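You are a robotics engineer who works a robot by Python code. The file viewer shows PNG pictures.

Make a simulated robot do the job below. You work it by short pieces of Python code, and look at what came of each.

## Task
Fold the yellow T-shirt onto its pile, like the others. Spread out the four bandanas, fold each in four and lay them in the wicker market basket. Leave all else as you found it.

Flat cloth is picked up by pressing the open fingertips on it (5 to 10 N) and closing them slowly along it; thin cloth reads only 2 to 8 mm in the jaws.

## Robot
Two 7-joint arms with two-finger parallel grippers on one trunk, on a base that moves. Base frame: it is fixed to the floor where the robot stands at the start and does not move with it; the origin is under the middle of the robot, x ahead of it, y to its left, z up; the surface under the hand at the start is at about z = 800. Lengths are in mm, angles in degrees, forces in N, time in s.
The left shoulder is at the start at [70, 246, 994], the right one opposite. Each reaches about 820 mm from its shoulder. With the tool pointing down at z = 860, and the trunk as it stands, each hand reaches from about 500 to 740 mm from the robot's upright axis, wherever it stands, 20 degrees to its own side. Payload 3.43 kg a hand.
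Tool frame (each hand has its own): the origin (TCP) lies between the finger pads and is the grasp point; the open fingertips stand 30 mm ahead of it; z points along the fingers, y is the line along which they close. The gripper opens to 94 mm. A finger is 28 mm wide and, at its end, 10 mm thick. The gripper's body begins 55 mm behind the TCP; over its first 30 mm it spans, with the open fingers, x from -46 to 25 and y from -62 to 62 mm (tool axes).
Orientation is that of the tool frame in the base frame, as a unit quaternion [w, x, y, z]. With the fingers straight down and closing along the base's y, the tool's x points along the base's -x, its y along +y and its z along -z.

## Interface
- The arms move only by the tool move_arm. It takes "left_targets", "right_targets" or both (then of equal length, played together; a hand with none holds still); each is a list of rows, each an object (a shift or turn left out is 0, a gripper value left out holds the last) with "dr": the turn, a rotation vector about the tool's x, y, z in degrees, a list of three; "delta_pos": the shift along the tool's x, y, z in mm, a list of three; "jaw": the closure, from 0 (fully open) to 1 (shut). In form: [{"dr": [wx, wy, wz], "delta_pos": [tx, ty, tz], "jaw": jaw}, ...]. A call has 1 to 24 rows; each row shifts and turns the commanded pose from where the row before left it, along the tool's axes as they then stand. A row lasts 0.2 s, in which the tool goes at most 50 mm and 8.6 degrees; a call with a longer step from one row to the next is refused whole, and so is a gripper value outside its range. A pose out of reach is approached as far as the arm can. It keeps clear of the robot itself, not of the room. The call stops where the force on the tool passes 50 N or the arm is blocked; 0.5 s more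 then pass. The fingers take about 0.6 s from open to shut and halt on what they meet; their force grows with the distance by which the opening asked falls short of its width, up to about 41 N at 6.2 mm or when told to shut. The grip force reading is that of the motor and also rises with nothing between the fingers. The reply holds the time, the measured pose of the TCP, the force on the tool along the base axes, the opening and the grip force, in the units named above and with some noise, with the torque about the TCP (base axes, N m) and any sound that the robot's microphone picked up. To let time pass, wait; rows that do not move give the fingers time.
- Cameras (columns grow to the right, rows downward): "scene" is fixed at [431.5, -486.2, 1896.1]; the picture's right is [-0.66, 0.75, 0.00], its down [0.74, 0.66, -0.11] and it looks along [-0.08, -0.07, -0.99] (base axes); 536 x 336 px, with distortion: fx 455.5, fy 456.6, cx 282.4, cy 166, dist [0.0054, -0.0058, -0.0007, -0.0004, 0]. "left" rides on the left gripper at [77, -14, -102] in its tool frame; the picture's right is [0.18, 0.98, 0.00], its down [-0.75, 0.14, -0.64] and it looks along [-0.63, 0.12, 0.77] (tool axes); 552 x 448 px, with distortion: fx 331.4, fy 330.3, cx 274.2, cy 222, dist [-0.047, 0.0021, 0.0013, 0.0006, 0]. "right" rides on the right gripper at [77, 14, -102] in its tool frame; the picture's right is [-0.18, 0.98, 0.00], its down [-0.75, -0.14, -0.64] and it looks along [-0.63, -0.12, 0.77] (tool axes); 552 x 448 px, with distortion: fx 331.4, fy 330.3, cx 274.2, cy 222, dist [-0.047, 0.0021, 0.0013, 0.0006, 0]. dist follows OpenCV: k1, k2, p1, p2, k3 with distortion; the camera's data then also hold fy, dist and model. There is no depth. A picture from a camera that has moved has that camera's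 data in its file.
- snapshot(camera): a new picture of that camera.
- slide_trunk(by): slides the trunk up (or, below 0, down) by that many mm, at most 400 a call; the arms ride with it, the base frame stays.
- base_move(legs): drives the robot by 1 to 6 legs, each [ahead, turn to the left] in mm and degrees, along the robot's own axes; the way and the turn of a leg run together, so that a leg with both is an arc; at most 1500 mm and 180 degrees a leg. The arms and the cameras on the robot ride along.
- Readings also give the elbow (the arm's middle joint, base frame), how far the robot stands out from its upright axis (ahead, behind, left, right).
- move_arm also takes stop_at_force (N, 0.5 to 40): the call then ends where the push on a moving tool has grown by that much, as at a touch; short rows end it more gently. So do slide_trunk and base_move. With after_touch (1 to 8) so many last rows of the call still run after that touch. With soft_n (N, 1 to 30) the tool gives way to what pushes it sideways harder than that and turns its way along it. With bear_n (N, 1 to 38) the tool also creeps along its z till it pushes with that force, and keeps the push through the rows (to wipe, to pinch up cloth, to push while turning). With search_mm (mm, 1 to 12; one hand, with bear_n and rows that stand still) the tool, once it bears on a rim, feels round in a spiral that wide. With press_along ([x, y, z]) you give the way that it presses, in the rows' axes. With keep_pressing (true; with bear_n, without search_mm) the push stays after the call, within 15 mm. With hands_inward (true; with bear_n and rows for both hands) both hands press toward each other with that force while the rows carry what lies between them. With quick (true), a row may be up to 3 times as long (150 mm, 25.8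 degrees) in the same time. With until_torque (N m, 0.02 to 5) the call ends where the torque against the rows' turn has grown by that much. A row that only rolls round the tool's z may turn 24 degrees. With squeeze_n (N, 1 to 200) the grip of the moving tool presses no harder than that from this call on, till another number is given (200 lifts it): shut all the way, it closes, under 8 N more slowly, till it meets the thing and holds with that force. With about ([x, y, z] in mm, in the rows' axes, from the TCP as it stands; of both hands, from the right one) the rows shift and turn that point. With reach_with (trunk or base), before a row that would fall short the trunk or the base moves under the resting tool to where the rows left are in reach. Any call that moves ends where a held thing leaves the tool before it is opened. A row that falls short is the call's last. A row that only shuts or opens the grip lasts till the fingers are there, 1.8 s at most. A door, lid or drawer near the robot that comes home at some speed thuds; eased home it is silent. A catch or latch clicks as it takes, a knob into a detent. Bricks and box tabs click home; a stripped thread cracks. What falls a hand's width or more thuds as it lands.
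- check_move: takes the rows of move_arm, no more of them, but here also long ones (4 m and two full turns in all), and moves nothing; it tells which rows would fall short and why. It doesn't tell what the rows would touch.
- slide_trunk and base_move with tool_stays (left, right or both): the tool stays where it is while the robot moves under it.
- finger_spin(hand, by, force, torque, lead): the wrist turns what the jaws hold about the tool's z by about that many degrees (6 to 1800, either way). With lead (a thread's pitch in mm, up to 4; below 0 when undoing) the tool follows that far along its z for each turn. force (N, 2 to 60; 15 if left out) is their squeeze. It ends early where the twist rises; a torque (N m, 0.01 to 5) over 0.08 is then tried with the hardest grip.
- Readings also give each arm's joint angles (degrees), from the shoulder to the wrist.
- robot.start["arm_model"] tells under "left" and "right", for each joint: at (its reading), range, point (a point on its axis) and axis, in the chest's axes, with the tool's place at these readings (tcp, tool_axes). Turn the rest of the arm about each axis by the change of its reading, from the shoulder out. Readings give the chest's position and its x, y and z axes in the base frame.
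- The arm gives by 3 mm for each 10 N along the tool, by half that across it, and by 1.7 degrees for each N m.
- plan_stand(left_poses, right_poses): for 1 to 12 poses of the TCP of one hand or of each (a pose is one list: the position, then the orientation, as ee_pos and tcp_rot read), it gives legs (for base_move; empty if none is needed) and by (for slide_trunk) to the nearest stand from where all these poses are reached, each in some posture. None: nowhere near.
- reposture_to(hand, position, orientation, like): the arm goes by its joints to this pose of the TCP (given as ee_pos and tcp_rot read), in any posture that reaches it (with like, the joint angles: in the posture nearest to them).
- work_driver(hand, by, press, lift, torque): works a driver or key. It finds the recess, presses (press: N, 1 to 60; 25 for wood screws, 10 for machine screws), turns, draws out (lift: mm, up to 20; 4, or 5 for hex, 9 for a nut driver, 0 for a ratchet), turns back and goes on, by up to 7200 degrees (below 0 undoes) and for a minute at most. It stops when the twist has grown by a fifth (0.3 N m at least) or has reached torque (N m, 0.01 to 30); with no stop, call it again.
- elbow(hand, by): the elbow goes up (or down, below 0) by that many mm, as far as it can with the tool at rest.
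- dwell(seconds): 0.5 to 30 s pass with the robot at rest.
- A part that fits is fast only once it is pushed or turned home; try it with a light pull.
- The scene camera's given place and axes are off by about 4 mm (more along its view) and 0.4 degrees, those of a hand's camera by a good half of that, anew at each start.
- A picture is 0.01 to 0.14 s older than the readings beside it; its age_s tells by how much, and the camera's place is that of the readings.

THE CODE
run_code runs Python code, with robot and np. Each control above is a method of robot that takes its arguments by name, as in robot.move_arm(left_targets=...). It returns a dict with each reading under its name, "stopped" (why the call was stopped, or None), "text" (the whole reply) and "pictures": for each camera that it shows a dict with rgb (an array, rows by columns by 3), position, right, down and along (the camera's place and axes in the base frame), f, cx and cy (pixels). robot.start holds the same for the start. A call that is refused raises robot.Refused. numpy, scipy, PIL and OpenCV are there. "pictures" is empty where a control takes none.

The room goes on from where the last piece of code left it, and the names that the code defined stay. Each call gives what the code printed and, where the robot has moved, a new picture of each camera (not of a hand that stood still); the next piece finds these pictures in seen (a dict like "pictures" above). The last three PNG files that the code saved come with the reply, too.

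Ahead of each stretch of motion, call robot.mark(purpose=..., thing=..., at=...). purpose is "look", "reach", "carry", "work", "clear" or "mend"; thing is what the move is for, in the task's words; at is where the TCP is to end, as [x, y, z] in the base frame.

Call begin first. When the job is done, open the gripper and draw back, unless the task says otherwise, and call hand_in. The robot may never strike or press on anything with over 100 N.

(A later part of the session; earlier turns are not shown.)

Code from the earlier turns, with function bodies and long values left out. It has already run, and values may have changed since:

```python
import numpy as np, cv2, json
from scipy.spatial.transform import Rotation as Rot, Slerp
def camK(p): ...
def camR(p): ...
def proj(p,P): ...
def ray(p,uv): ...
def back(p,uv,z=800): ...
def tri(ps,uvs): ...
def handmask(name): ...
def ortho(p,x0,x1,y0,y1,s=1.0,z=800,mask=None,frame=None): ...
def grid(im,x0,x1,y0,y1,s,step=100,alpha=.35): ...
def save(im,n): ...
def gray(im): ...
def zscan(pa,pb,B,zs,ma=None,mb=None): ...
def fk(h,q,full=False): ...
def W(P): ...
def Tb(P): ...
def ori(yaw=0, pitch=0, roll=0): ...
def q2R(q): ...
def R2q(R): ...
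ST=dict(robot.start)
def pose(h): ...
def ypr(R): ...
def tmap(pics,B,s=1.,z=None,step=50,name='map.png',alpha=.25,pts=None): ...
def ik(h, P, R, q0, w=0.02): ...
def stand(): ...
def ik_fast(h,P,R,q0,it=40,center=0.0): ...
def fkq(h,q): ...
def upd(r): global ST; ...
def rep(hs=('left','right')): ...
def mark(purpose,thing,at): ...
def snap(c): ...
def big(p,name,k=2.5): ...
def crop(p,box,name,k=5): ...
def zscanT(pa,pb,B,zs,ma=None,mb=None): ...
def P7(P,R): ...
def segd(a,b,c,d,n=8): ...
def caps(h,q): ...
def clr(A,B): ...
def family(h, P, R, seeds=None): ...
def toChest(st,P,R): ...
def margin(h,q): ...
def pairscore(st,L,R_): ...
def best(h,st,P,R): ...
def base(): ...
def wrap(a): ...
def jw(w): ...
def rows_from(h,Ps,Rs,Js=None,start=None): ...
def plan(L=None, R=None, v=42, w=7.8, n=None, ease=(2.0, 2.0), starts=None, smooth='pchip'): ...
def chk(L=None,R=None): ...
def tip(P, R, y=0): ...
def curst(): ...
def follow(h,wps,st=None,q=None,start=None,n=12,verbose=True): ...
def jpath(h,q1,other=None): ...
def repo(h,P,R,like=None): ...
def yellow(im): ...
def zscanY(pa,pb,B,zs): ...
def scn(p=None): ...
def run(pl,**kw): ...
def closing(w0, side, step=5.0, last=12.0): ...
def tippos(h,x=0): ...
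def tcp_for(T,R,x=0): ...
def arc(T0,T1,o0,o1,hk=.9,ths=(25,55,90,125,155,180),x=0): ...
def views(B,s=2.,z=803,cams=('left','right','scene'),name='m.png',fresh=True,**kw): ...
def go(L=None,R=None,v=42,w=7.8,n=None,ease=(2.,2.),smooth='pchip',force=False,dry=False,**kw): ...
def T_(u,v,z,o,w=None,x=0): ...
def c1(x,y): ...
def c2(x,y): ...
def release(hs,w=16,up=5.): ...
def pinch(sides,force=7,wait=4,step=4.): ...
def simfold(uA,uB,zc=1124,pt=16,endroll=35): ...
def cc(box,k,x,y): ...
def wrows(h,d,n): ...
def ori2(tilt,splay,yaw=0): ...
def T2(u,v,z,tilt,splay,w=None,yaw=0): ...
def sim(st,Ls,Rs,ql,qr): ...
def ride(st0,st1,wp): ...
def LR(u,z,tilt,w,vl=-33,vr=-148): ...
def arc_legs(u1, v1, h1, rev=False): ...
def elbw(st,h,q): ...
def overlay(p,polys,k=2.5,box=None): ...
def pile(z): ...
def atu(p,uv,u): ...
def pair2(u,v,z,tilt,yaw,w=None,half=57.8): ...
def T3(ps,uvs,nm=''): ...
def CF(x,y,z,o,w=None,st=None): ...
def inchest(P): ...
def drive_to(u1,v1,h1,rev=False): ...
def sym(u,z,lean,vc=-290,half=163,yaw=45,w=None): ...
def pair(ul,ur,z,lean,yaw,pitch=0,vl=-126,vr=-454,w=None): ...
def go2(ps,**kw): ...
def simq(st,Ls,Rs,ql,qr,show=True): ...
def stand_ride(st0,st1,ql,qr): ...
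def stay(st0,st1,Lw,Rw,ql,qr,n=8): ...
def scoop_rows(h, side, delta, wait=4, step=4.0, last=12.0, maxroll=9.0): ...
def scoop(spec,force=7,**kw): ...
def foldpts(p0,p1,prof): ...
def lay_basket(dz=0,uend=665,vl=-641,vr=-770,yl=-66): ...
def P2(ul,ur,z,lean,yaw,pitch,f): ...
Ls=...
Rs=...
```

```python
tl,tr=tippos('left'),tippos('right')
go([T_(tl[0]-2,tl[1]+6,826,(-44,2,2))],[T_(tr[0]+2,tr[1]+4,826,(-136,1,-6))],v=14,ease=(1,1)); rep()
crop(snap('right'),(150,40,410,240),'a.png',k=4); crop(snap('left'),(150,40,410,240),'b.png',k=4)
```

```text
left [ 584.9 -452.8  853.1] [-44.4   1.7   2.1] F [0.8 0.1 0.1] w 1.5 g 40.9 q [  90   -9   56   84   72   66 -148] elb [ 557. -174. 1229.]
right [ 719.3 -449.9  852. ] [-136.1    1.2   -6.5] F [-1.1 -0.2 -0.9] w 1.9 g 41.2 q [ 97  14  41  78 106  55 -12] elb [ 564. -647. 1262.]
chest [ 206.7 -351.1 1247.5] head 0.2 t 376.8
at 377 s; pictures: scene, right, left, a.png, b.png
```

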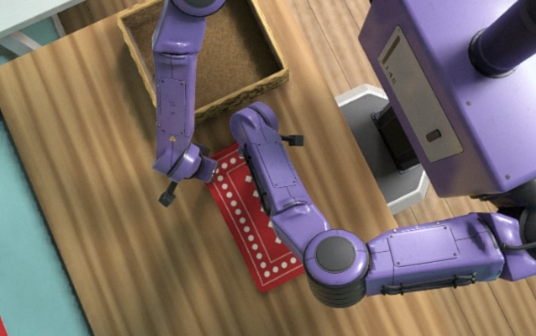

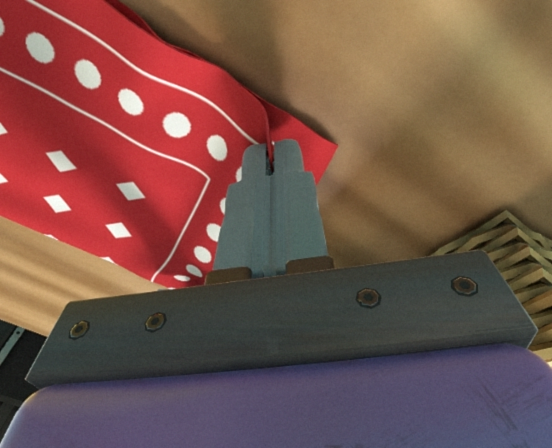

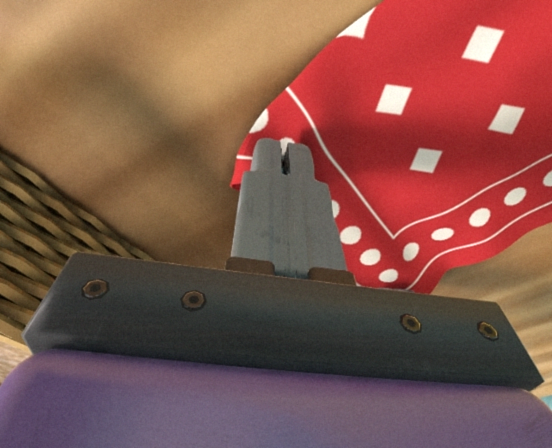

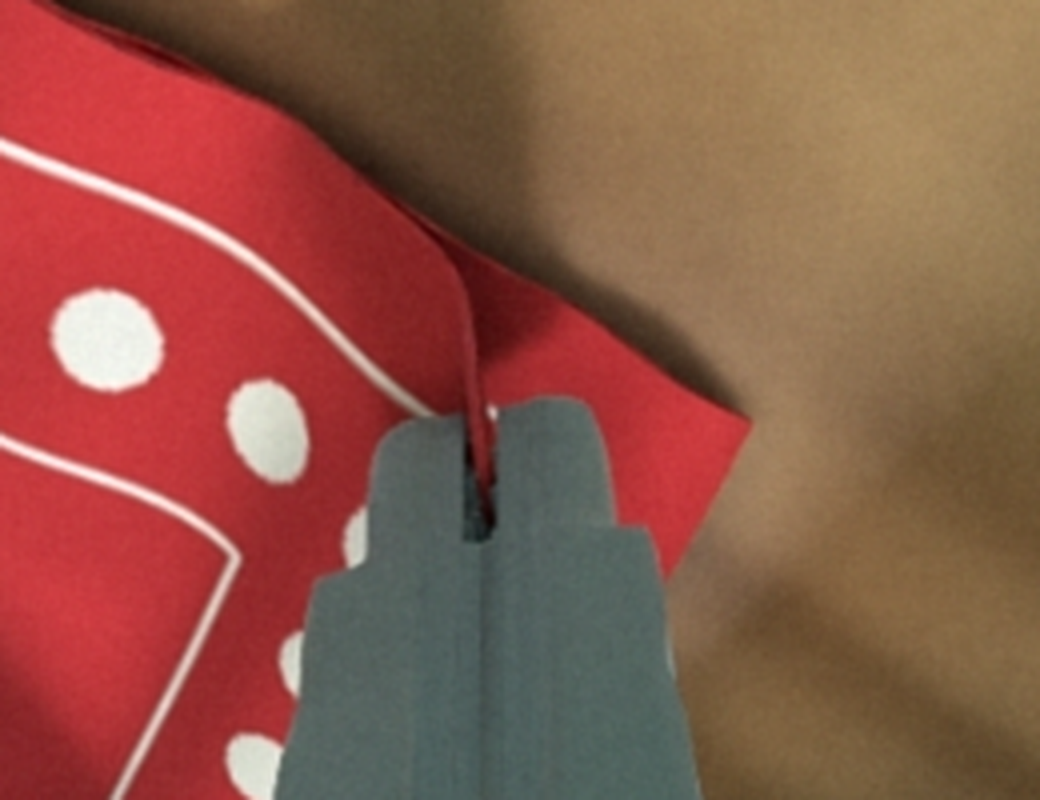

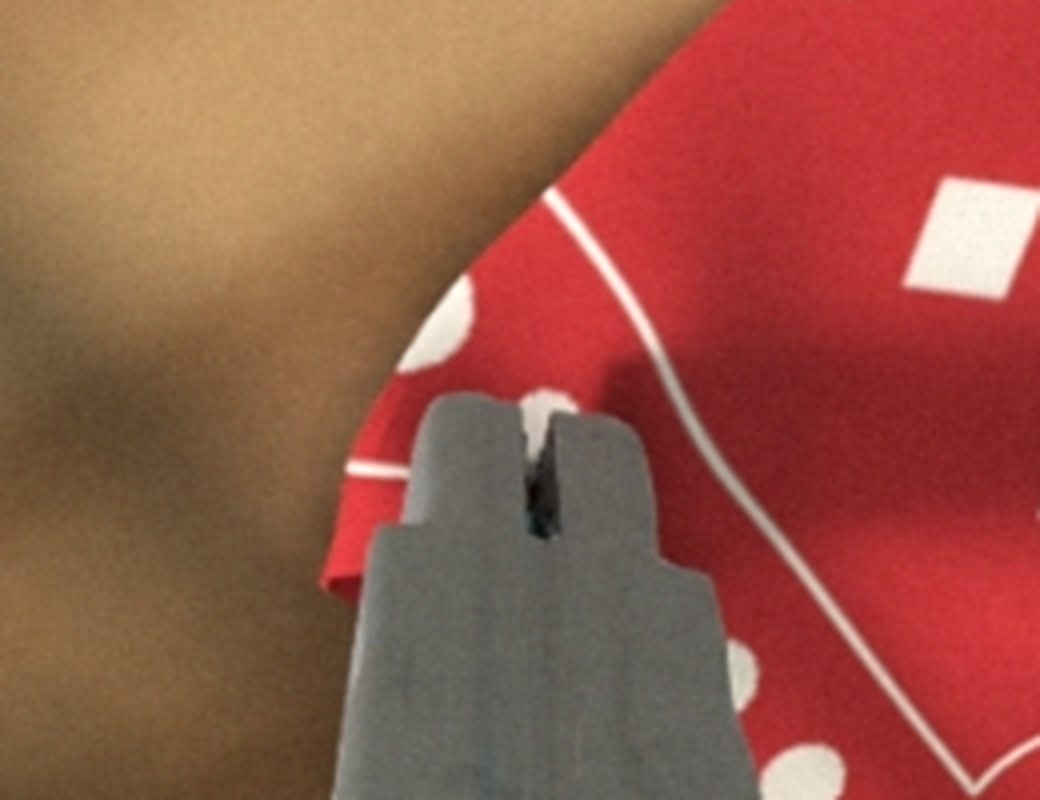

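```python
mark('mend','red bandana: pinch the right corners anew',[572,-474,838])
go([T_(583,-463,811,(-45,0,2))],[T_(719,-456,811,(-135,0,-5))],v=14,ease=(0,1))
go([T_(577,-469,815,(-45,0,3),26),T_(572,-474,820,(-45,0,4),32)],[T_(725,-463,814,(-135,0,-4),30),T_(729,-467,818,(-135,0,-3.3),42)],v=8,ease=(0,1)); rep()
views((530,780,-520,-400),s=4,z=803,name='v4.png',alpha=.4,cams=('left','right'),step=20)
```

```text
left [ 569.3 -476.1  850.1] [-45.2   0.    3.5] F [-0.5  0.6  0.4] w 32.6 g 0.0 q [  88  -15   56   79   73   69 -150] elb [ 548. -203. 1223.]
right [ 732.  -468.   848.5] [-134.6   -0.2   -3.2] F [-0.9  0.3 -0.3] w 41.8 g 0.1 q [ 98  15  40  79 103  53 -11] elb [ 563. -651. 1264.]
chest [ 206.4 -350.8 1247.5] head 0.2 t 379.1
at 379 s; pictures: scene, right, left, v4.png
```

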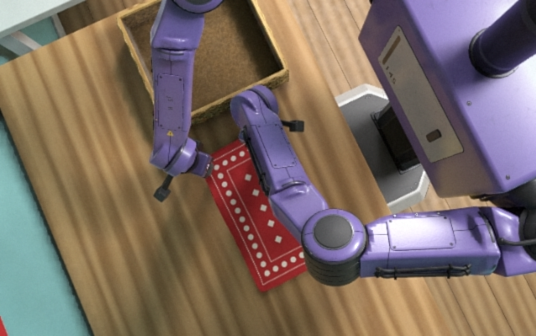

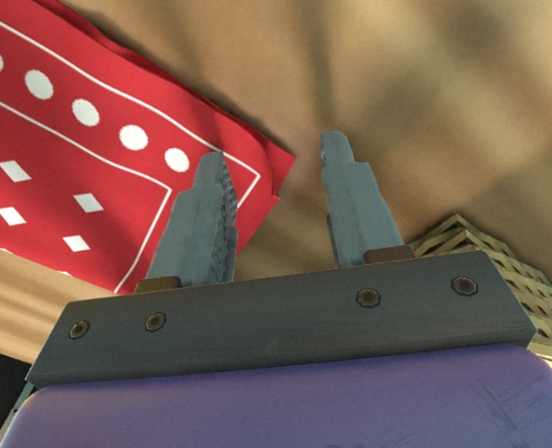

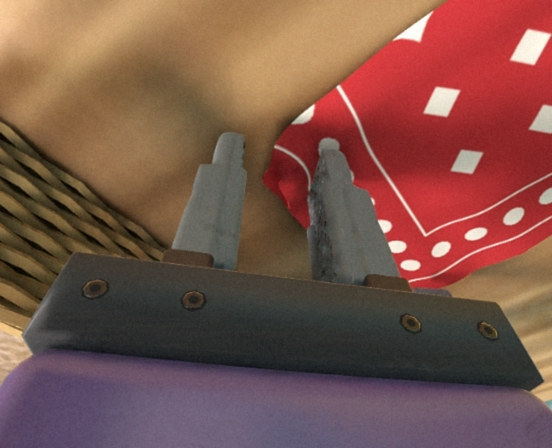

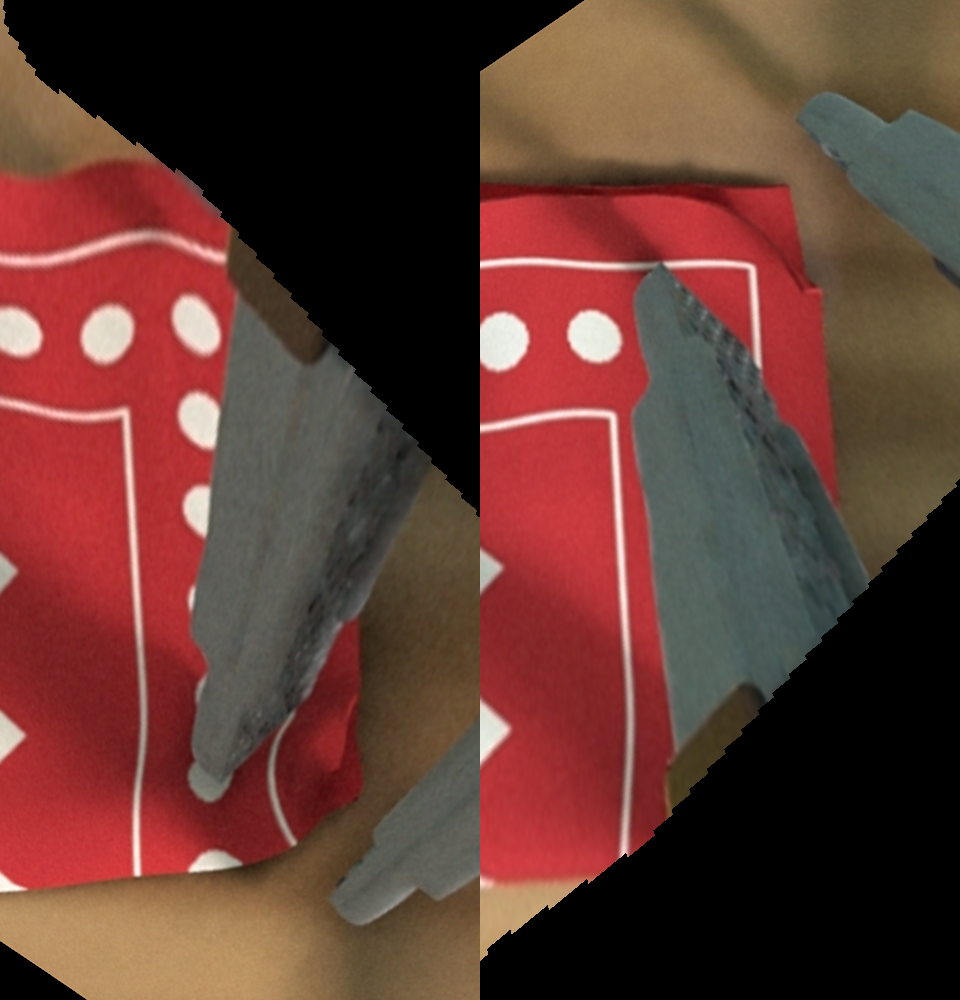

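```python
def flick_rows(h,side,sched,wait=4):
    # sched: (opening, change of roll; >0 lowers the outer finger). The inner pad's tip edge stays put.
    P,R=pose(h); w0=ST[h+'_grip_width']; piv=P+R@np.array([0,side*w0/2,30.]); Ps=[];Rs=[];Js=[]
    for w,a in sched:
        Rn=R@Rot.from_euler('x',-side*a,degrees=True).as_matrix()
        Ps.append(piv-Rn@np.array([0,side*w/2,30.])); Rs.append(Rn); Js.append(jw(w) if w>6 else 1.)
    return [{} for _ in range(wait)]+rows_from(h,Ps,Rs,Js)+[{'jaw':1.},{}]
def flick(spec,force=8,wait=4):
    rows={h:flick_rows(h,s,sc,wait) for h,(s,sc) in spec.items()}; n=max(len(x) for x in rows.values())
    return run({h:x+[{}]*(n-len(x)) for h,x in rows.items()},bear_n=force)
go([T_(582,-474,807,(-45,0,4.5),30)],[T_(721.3,-465.5,805,(-135,0,-3.4),40)],v=10,ease=(0,1))
sl=[(26,.5),(22,0),(18,-3),(14,-7),(5,-8)]
sr=[(36,.3),(32,0),(28,-3.5),(24,-8),(20,-11),(16,-12),(12,-12),(5,-12)]
r=flick({'left':(1,sl),'right':(-1,sr)}); rep(); print(tippos('left'),tippos('right'))
crop(snap('right'),(150,60,390,240),'a.png',k=4); crop(snap('left'),(170,60,410,240),'b.png',k=4)
```

```text
['left_mean force: [-1.25, -0.4, 8.35]', 'right_mean force: [-0.17, -3.1, 10.12]', 'the right wrist leant on something, up to 5 N']
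left [ 590.7 -464.8  832.6] [-45.   -0.   -3.2] F [-1.3 -1.   8.9] w 3.7 g 4.2 q [  84  -10   57   76   77   65 -158] elb [ 553. -177. 1201.]
right [ 705.3 -449.2  833.9] [-135.3   -0.6    9.1] F [ 1.2 -2.5  8.6] w 3.3 g 8.9 q [102   4  32  87  90  46  18] elb [ 566. -602. 1283.]
chest [ 204.6 -350.7 1247.5] head 0.2 t 383.1
[ 589.51877805 -465.97623826  802.64710146] [ 708.84928202 -452.3645355   804.27998091]
at 383 s; pictures: scene, right, left, a.png, b.png
```

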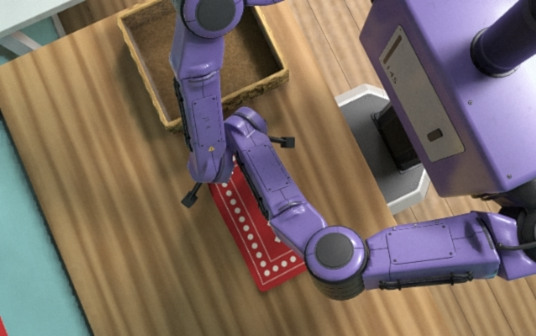

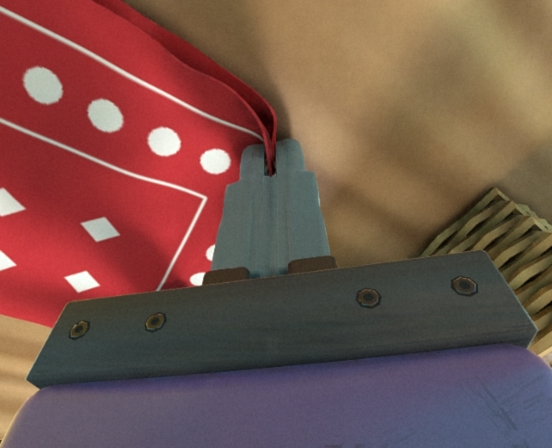

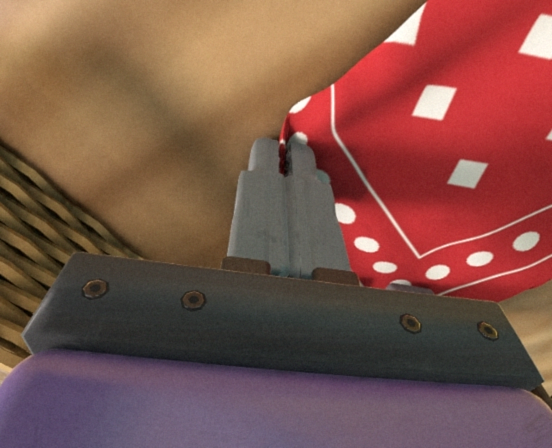

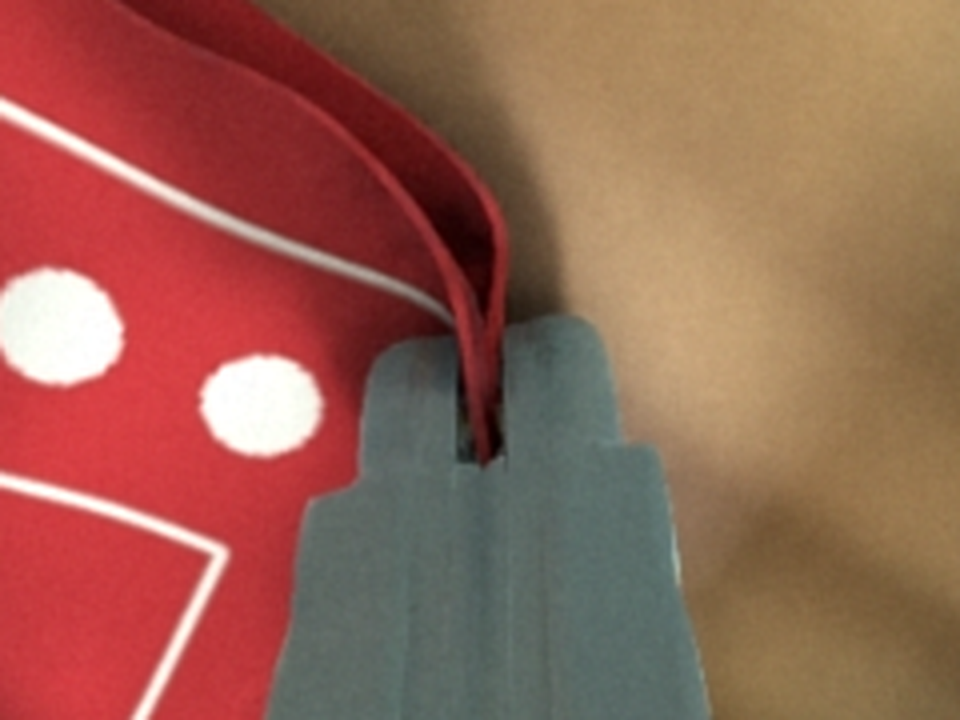

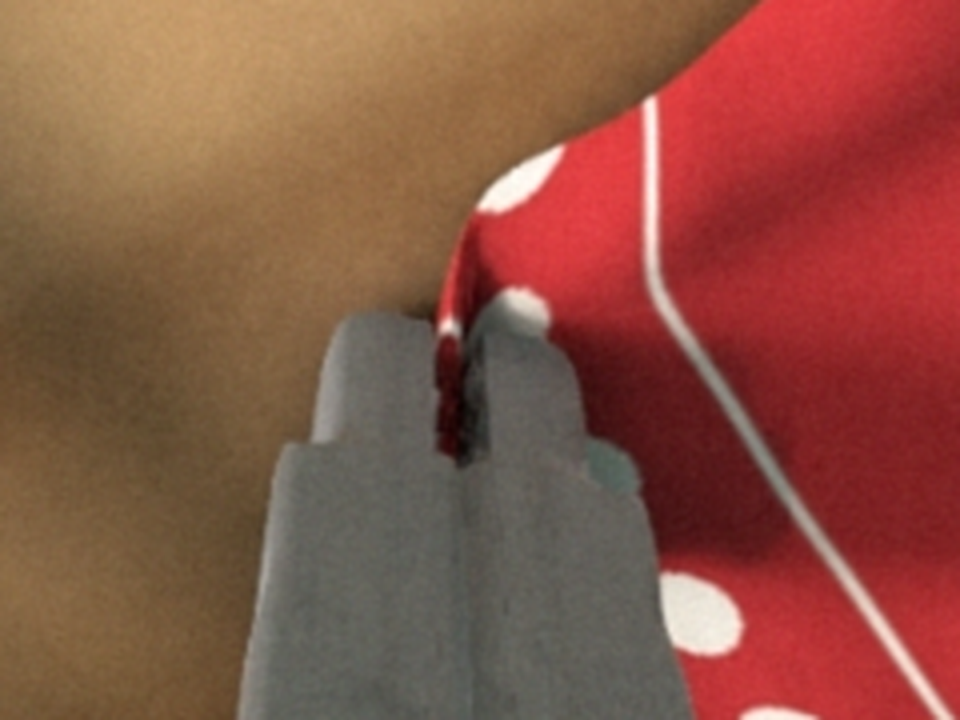

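```python
tmap([('scene',scn())],(520,780,-520,-80),2,z=804,name='c.png',alpha=.3,step=20)
prof=[(.02,14),(.14,62),(.26,106),(.42,118),(.56,116),(.70,100),(.87,58),(.965,24)]
Pn=foldpts(tippos('left')[:2],(589,-145),prof); Pf=foldpts(tippos('right')[:2],(708,-153),prof)
On=[(-44,4,6),(-36,10,4),(-22,16,2),(-4,20,-2),(8,20,-8),(18,16,-14),(30,10,-22),(38,6,-26)]
Of=[(-136,2,-5),(-146,7,-4),(-161,10,0),(-178,12,2),(-191,12,6),(-203,10,10),(-215,6,15),(-222,4,18)]
Ls=[T_(*p,o) for p,o in zip(Pn,On)]; Rs=[T_(*p,o) for p,o in zip(Pf,Of)]
ql=np.array(ST['left_joint angles']); qr=np.array(ST['right_joint angles']); st=curst()
print('clr now',clr(caps('left',ql)[1:],caps('right',qr)[1:]))
a,b,_,_=simq(st,Ls[:4],Rs[:4],ql,qr)
for hd,adv in ((26,20),):
    st1=(st[0]+adv,st[1]+adv*.27,hd,st[3]); a1,b1,w=stay(st,st1,Ls[3],Rs[3],a,b); print(hd,adv,a1.round(),b1.round(),round(w))
    simq(st1,Ls[4:],Rs[4:],a1,b1)
go(Ls[:4],Rs[:4],v=26,dry=True)
```

```text
clr now -24.483389979445953
[ 586. -460.  847.] [  90  -13   54   82   69   66 -143] 0 | [ 711. -448.  847.] [ 97  13  41  79 104  55  -9] 0 clr 8
[ 584. -420.  894.] [  98   -1   56  101   62   64 -127] 0 | [ 713. -410.  895.] [102   7  43  77 107  65  -1] 0 clr 26
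[ 581. -380.  938.] [ 105    8   57  115   54   67 -108] 0 | [ 714. -373.  939.] [106   0  44  73 111  74  11] 0 clr 50
[ 579. -329.  949.] [107  17  55 125  44  71 -88] 0 | [ 715. -325.  950.] [104  -7  45  62 114  81  24] 0 clr 75
26 20 [ 101.   -8.   64.  107.   52.   68. -106.] [121.  30.  31. 103. 111.  61.  47.] 0
[ 579. -284.  947.] [100   3  63 113  47  65 -96] 0 | [ 715. -283.  948.] [117  22  34  96 116  64  59] 0 clr 79
[ 579. -237.  931.] [ 96  14  61 116  46  60 -92] 0 | [ 715. -240.  932.] [112  14  35  86 119  67  70] 0 clr 66
[ 579. -179.  888.] [ 89  27  59 115  44  49 -88] 0 | [ 715. -187.  890.] [101   1  35  67 121  73  78] 0 clr 56
[ 579. -148.  854.] [ 82  33  59 111  43  42 -84] 0 | [ 716. -158.  855.] [ 91  -7  33  49 122  81  79] 0 clr 55
11 rows: every row is in reach
at 383 s; pictures: scene, c.png
```

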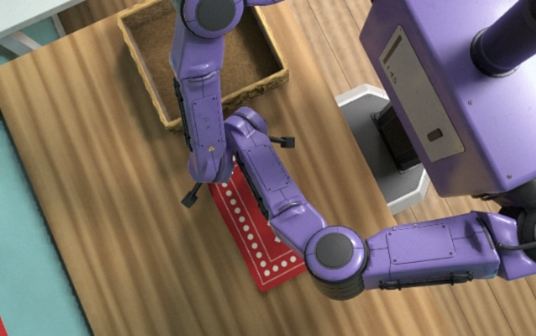

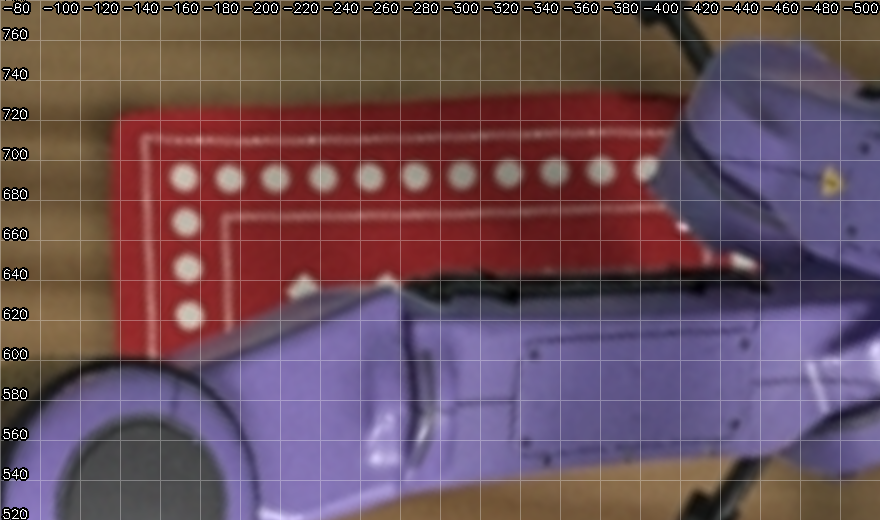

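```python
Pn=foldpts(tippos('left')[:2],(585,-158),prof); Pf=foldpts(tippos('right')[:2],(704,-160),prof)
Ls=[T_(*p,o) for p,o in zip(Pn,On)]; Rs=[T_(*p,o) for p,o in zip(Pf,Of)]
mark('work','red bandana: second fold',[578,-150,845])
go(Ls[:4],Rs[:4],v=26,ease=(2,1.5)); rep()
assert ST['left_grip_width']>1 and ST['right_grip_width']>1
A=snap('right'); save(A['rgb'],'a.png')
r=upd(robot.base_move(legs=[[20,26]],tool_stays='both'))
go(Ls[4:],Rs[4:],v=26,ease=(1.5,2)); rep()
views((510,780,-380,-80),s=2,z=804,name='v5.png',alpha=.3)
```

```text
['the right wrist leant on something, up to 4 N']
left [ 579.3 -333.7  945.7] [-4.  19.8 -2.2] F [-0.  -0.8 -0.1] w 3.0 g 40.7 q [107  16  55 124  44  70 -87] elb [ 553.  -47. 1313.]
right [ 712.6 -326.9  945.7] [-177.9   12.3    2.1] F [-1.3 -0.9 -0.4] w 3.3 g 9.4 q [103  -7  45  63 115  80  24] elb [ 559. -540. 1293.]
chest [ 206.5 -350.7 1247.5] head 0.2 t 385.9
left [ 574.8 -159.4  853.7] [ 38.    6.2 -26. ] F [-0.2  0.   0.3] w 3.0 g 40.8 q [ 83  32  57 113  39  42 -79] elb [ 358.  135. 1202.]
right [ 710.8 -164.9  855.3] [138.2   4.1  17.9] F [-1.  -0.3 -0.3] w 3.3 g 8.6 q [ 91  -6  35  52 120  79  80] elb [ 632. -373. 1231.]
chest [ 226.  -346.  1248.3] head 25.2 t 393.1
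at 393 s; pictures: scene, right, left, a.png, v5.png
```

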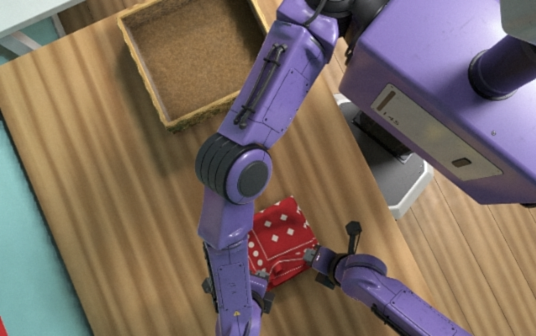

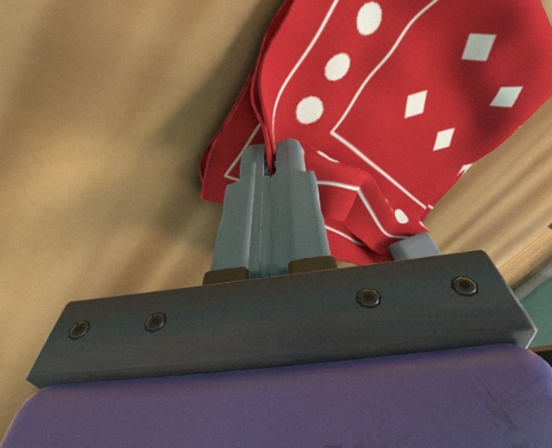

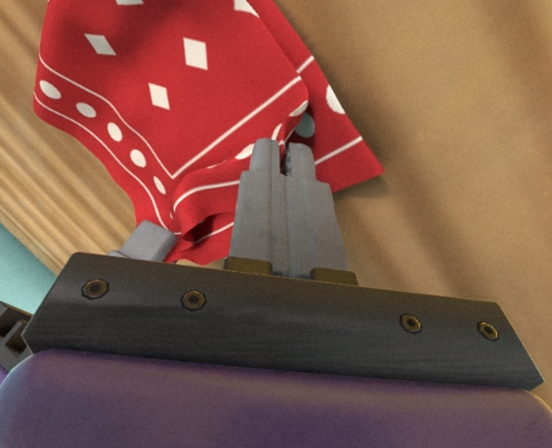

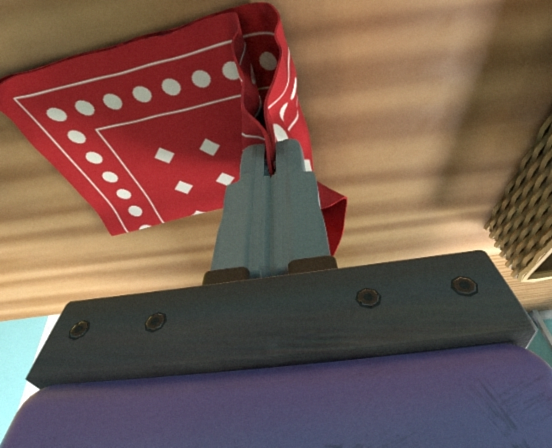

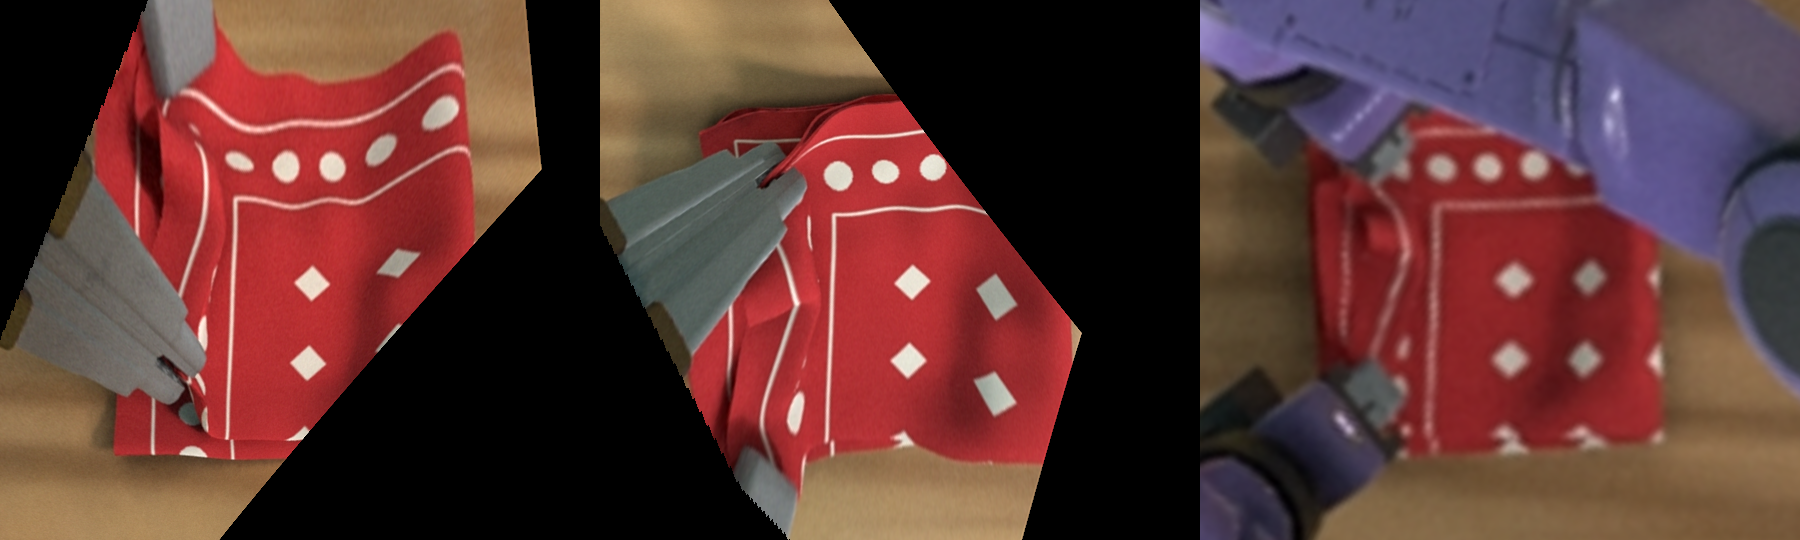

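```python
r=go([T_(577,-153,816,(36,8,-30))],[T_(709,-154,816,(-220,6,20))],v=8,ease=(1,1),stop_at_force=3); rep(); print(tippos('left'),tippos('right'))
```

```text
STOPPED: stopped in row 4 (left hand): the force on the tool changed by as much as was asked; the commanded pose now lies on the row's line, as far along as the tool got
["stopped in row 4 (left hand): the force on the tool changed by as much as was asked; the commanded pose now lies on the row's line, as far along as the tool got"]
left [ 569.5 -150.7  846.7] [ 36.4   7.8 -29.1] F [ 1.9  0.2 -0.9] w 3.0 g 41.1 q [ 81  36  56 114  35  38 -78] elb [ 342.  145. 1195.]
right [ 714.8 -155.   848.5] [139.2   5.5  19.8] F [-2.3  0.5 -0.8] w 3.3 g 9.8 q [ 86 -10  34  40 120  87  72] elb [ 618. -359. 1204.]
chest [ 226.1 -346.7 1248.3] head 25.2 t 394.8
[ 581.00324756 -160.37709475  820.71717722] [ 706.12186385 -160.91540647  820.40827457]
at 395 s; pictures: scene, right, left
```

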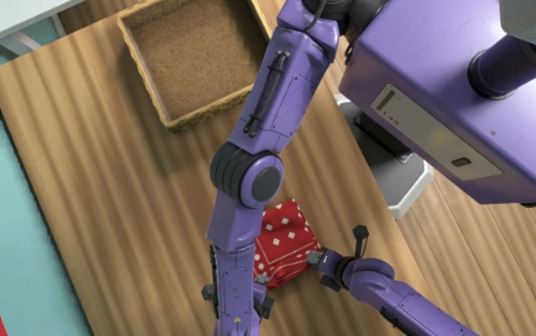

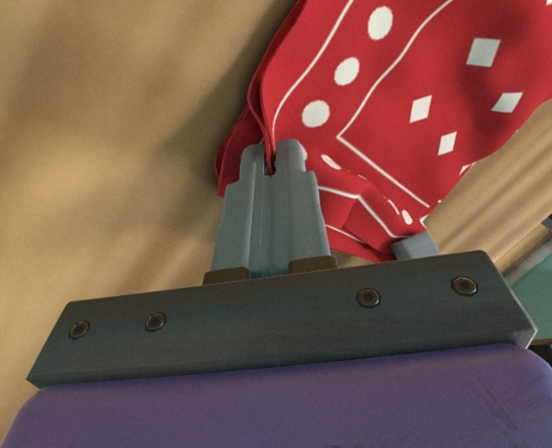

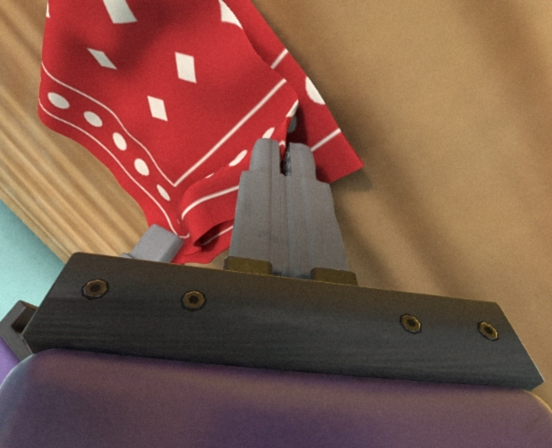

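```python
go([T_(579,-155,815,(36,8,-30))],[T_(702,-156,815,(-220,6,20))],v=8,ease=(0,1))
mark('clear','red bandana',[555,-110,870])
release(['left','right'],w=16,up=3)
go([T_(570,-138,824,(36,8,-30),22),T_(556,-124,846,(40,4,-18),34)],[T_(708,-140,824,(-220,4,14),22),T_(706,-132,850,(-220,0,4),34)],v=14,ease=(1,1)); rep()
views((510,780,-360,-90),s=2.2,z=806,name='v6.png',alpha=.3)
```

```text
left [ 548.  -118.7  874.2] [ 39.9   4.  -18.3] F [-0.4 -0.1 -0.8] w 34.8 g 0.1 q [ 93  36  52 119  49  47 -84] elb [ 344.  149. 1243.]
right [ 707.  -131.1  880.7] [140.4   0.2   4. ] F [-0.6 -0.7 -0.8] w 32.2 g 0.0 q [100  -6  37  66 117  61  98] elb [ 631. -373. 1276.]
chest [ 226.  -346.1 1248.3] head 25.2 t 398.2
at 398 s; pictures: scene, right, left, v6.png
```

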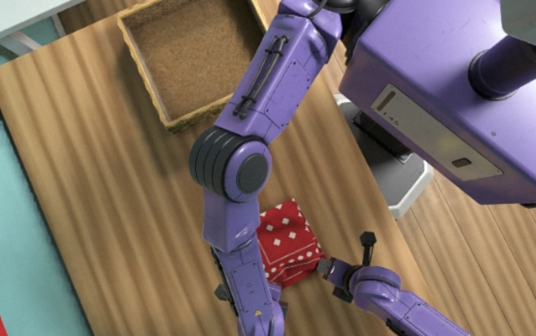

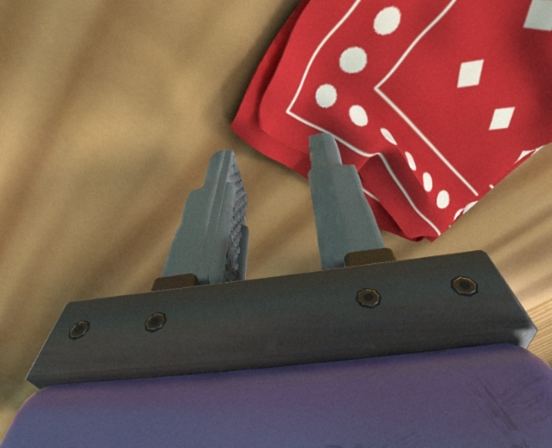

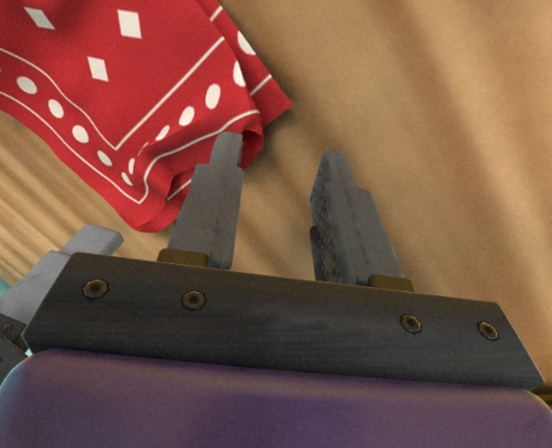

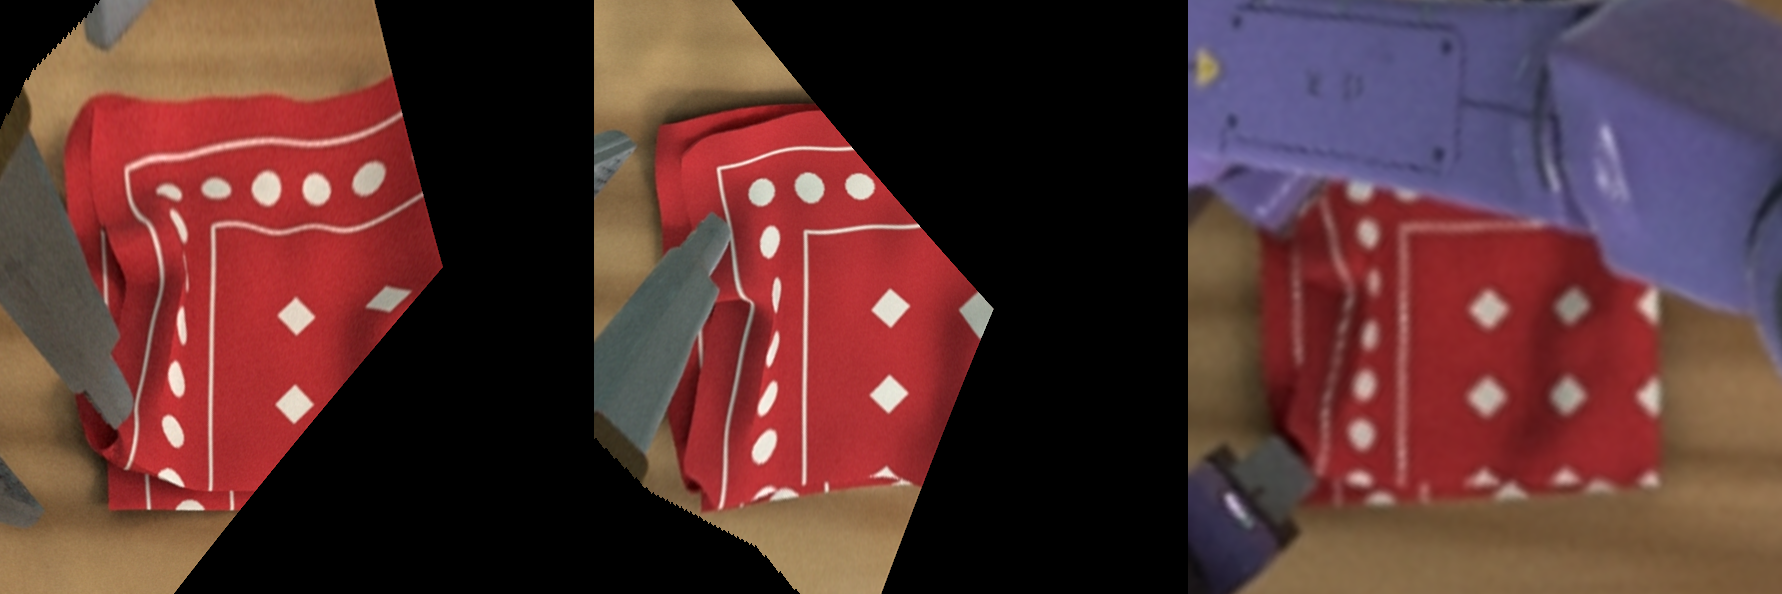

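```python
ql=np.array(ST['left_joint angles']); qr=np.array(ST['right_joint angles']); st=curst()
Ls=[T_(558,-135,848,(43,0,-12),40),T_(565,-147,834,(45,0,-7),40)]
Rs=[T_(680,-255,862,(-222,0,-3),38),T_(572,-293,836,(-225,0,-6.5),38)]
a,b,_,_=simq(st,Ls,Rs,ql,qr)
L1=[T_(577,-160,805,(45,0,3)),T_(590,-160,860,(55,-6,0)),T_(620,-170,960,(75,-14,0)),T_(520,-165,1066,(85,-16,0))]
R1=[T_(582,-281,805,(-225,0,-9)),T_(595,-281,860,(-235,6,-4)),T_(620,-291,960,(-255,14,0)),T_(545,-284,1066,(-258,16,0))]
a,b,_,_=simq(st,L1,R1,a,b)
for hd in (-34,-38):
    st1=(st[0],st[1],hd,st[3]); print(hd,np.round(ride(st,st1,L1[-1])[0]),np.round(ride(st,st1,R1[-1])[0]))
    pts=[(412,1010),(470,950),(560,900),(630,855),(668,830)]
    L2=[T_(u,-645,z,o) for (u,z),o in zip(pts,[(80,-16,0),(90,-16,0),(100,-14,0),(110,-10,0),(118,-6,0)])]
    R2=[T_(u,-767,z,o) for (u,z),o in zip(pts,[(-275,16,0),(-280,16,0),(-285,14,0),(-292,10,0),(-298,6,0)])]
    simq(st1,L2,R2,a,b)
```

```text
[ 554. -130.  877.] [ 94  30  54 114  59  54 -87] 0 | [ 679. -256.  892.] [119   7  26 106 108  32 127] 0 clr 72
[ 562. -144.  864.] [ 92  23  54 109  61  58 -85] 0 | [ 570. -295.  866.] [129 -22  16 125 163  -7 118] 13 clr 46
[ 578. -161.  835.] [ 89  10  54  95  68  66 -92] 0 | [ 579. -284.  835.] [121 -22  13 119 163 -10 117] 21 clr 10
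[ 592. -157.  890.] [ 92  17  60  98  75  69 -91] 0 | [ 595. -285.  890.] [130 -13  17 123 163   1 118] 0 clr 9
[ 622. -163.  989.] [ 97  22  70  98  86  76 -83] 0 | [ 622. -298.  989.] [146   8  17 130 163  16 118] 0 clr 33
[ 521. -157. 1095.] [110  41  76 125  89  82 -65] 0 | [ 547. -292. 1095.] [169  16  29 143 156  30 135] 1 clr 44
-34 [ 539. -502. 1095.] [ 437. -594. 1095.]
[ 413. -637. 1039.] [103   3  77 111  66  74  23] 0 | [ 411. -775. 1039.] [153  40   8 123 128  55  68] 0 clr 45
[ 470. -637.  979.] [ 98   7  70 108  60  69  30] 0 | [ 469. -775.  979.] [134  34  17 111 132  47  75] 0 clr 48
[ 559. -638.  929.] [93 12 66 99 60 65 28] 0 | [ 558. -774.  929.] [117  21  26  91 136  46  81] 0 clr 43
[ 628. -640.  885.] [87 12 64 84 65 65 24] 0 | [ 628. -772.  885.] [104   9  27  70 138  49  87] 0 clr 32
[ 667. -642.  860.] [83  9 64 72 69 68 20] 0 | [ 667. -770.  860.] [ 96   0  25  54 139  54  92] 0 clr 23
-38 [ 528. -524. 1095.] [ 419. -608. 1095.]
[ 413. -637. 1039.] [103   7  77 114  65  74  26] 0 | [ 411. -775. 1039.] [147  37  15 119 129  57  67] 0 clr 45
[ 470. -637.  979.] [ 98  11  69 112  58  70  34] 0 | [ 469. -775.  979.] [130  29  22 107 133  49  74] 0 clr 48
[ 559. -638.  929.] [ 93  17  65 103  58  66  31] 0 | [ 558. -774.  929.] [114  16  29  86 137  49  79] 0 clr 43
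[ 628. -640.  885.] [88 18 63 89 63 65 27] 0 | [ 628. -772.  885.] [101   3  29  64 138  53  85] 0 clr 32
[ 667. -642.  860.] [84 15 64 78 68 67 24] 0 | [ 667. -770.  860.] [ 92  -6  26  45 138  60  88] 0 clr 23
at 398 s; pictures: none, as the robot has not moved
```

```python
fam=family('right',*toChest(st,*pose('right')),seeds=qr)
for q_ in fam: print('  ',q_.round().astype(int),np.round(elbw(st,'right',q_)))
for k in (3,5):
    print('--',k)
    a,b,_,_=simq(st,Ls+L1,Rs+R1,ql,fam[k])
    st1=(st[0],st[1],-36,st[3]); simq(st1,L2,R2,a,b)
```

```text
[100  -6  37  66 117  61  98] [ 631. -373. 1276.]
   [ 97  -3  43  66 106  65 100] [ 641. -386. 1263.]
   [ 94   1  50  66  96  70 101] [ 649. -398. 1248.]
   [ 90   4  57  66  86  75 101] [ 654. -410. 1231.]
   [ 85   6  64  66  77  80 100] [ 657. -420. 1212.]
   [81  8 72 66 67 85 99] [ 658. -428. 1193.]
   [76  9 79 66 58 90 96] [ 655. -435. 1174.]
   [71 10 86 66 49 96 94] [ 651. -440. 1154.]
   [ 67  10  94  66  40 101  90] [ 645. -443. 1136.]
   [ 62   9 101  66  31 106  86] [ 636. -444. 1118.]
   [ 58   8 108  66  22 111  82] [ 626. -443. 1101.]
   [ 54   6 115  66  13 116  77] [ 615. -441. 1086.]
   [ 50   4 121  66   4 120  72] [ 602. -437. 1072.]
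   [ 46   2 128  66  -6 124  67] [ 588. -431. 1060.]
   [ 42  -1 134  66 -15 127  62] [ 573. -424. 1049.]
   [103 -10  30  66 127  58  95] [ 620. -359. 1287.]
   [105 -14  24  66 138  55  91] [ 607. -346. 1295.]
   [107 -19  18  66 149  54  86] [ 593. -333. 1300.]
-- 3
[ 554. -130.  877.] [ 94  30  54 114  59  54 -87] 0 | [ 679. -256.  892.] [101  29  50 106  71  61 126] 0 clr 72
[ 562. -144.  864.] [ 92  23  54 109  61  58 -85] 0 | [ 570. -295.  866.] [ 98  29  45 126  45  61 159] 0 clr 42
[ 578. -161.  835.] [ 89  10  54  95  68  66 -92] 0 | [ 579. -284.  835.] [ 93  27  44 120  39  59 163] 0 clr -2
[ 592. -157.  890.] [ 92  17  60  98  75  69 -91] 0 | [ 595. -285.  890.] [ 99  36  49 123  56  58 156] 0 clr 9
[ 622. -163.  989.] [ 97  22  70  98  86  76 -83] 0 | [ 622. -298.  989.] [110  53  56 130  71  64 157] 0 clr 33
[ 521. -157. 1095.] [110  41  76 125  89  82 -65] 0 | [ 547. -292. 1095.] [121  54  68 143  81  74 168] 1 clr 44
[ 413. -637. 1039.] [103   5  77 112  66  74  25] 0 | [ 411. -775. 1039.] [119  69  53 121  85  86  78] 0 clr 45
[ 470. -637.  979.] [ 98   9  70 110  59  69  32] 0 | [ 469. -775.  979.] [107  56  55 109  89  73  87] 0 clr 48
[ 559. -638.  929.] [ 93  15  65 101  59  66  30] 0 | [ 558. -774.  929.] [96 37 59 89 93 68 92] 0 clr 43
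[ 628. -640.  885.] [88 15 64 87 64 65 25] 0 | [ 628. -772.  885.] [88 21 60 67 93 67 96] 0 clr 32
[ 667. -642.  860.] [84 12 64 75 68 67 22] 0 | [ 667. -770.  860.] [83  9 60 50 93 69 98] 0 clr 23
-- 5
[ 554. -130.  877.] [ 94  30  54 114  59  54 -87] 0 | [ 679. -256.  892.] [ 85  37  68 106  55  77 119] 0 clr 72
[ 562. -144.  864.] [ 92  23  54 109  61  58 -85] 0 | [ 570. -295.  866.] [ 81  40  62 126  34  78 144] 0 clr 42
[ 578. -161.  835.] [ 89  10  54  95  68  66 -92] 0 | [ 579. -284.  835.] [ 76  38  61 120  29  74 146] 0 clr -2
[ 592. -157.  890.] [ 92  17  60  98  75  69 -91] 0 | [ 595. -285.  890.] [ 80  45  68 123  44  75 144] 0 clr 9
[ 622. -163.  989.] [ 97  22  70  98  86  76 -83] 0 | [ 622. -298.  989.] [ 86  58  79 130  59  79 150] 0 clr 33
[ 521. -157. 1095.] [110  41  76 125  89  82 -65] 0 | [ 547. -292. 1095.] [ 96  56  91 143  68  90 164] 1 clr 44
[ 413. -637. 1039.] [103   5  77 112  66  74  25] 0 | [ 411. -775. 1039.] [ 95  72  80 121  75  96  76] 0 clr 45
[ 470. -637.  979.] [ 98   9  70 110  59  69  32] 0 | [ 469. -775.  979.] [ 87  60  79 109  75  85  85] 0 clr 48
[ 559. -638.  929.] [ 93  15  65 101  59  66  30] 0 | [ 558. -774.  929.] [82 41 79 89 74 80 91] 0 clr 43
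[ 628. -640.  885.] [88 15 64 87 64 65 25] 0 | [ 628. -772.  885.] [78 25 79 67 73 78 95] 0 clr 32
[ 667. -642.  860.] [84 12 64 75 68 67 22] 0 | [ 667. -770.  860.] [75 12 78 50 72 78 97] 0 clr 23
at 398 s; pictures: none, as the robot has not moved
```

```python
mark('reach','folded red bandana: near corners',[565,-147,836])
r=upd(robot.elbow(hand='right',by=-80))
go(Ls,Rs,v=34,ease=(2,2)); rep()
views((510,650,-350,-100),s=3.5,z=805,name='v7.png',alpha=.35,cams=('left','right'),step=20)
print(tippos('left'),tippos('right'))
```

```text
left [ 563.  -144.9  864.3] [44.9  0.1 -6.9] F [-0.2  0.4  0.3] w 40.7 g 0.0 q [ 92  22  54 109  61  58 -85] elb [ 398.  104. 1243.]
right [ 569.7 -295.7  865.6] [ 1.352e+02  1.000e-01 -6.500e+00] F [ 0.  -0.5 -0.5] w 38.1 g 0.1 q [ 82  39  60 126  35  76 146] elb [ 677. -586. 1202.]
chest [ 225.9 -346.1 1249. ] head 25.2 t 402.2
[ 565.57631897 -147.46055079  834.51755526] [ 572.04503469 -293.28361464  835.79017756]
at 402 s; pictures: scene, right, left, v7.png
```

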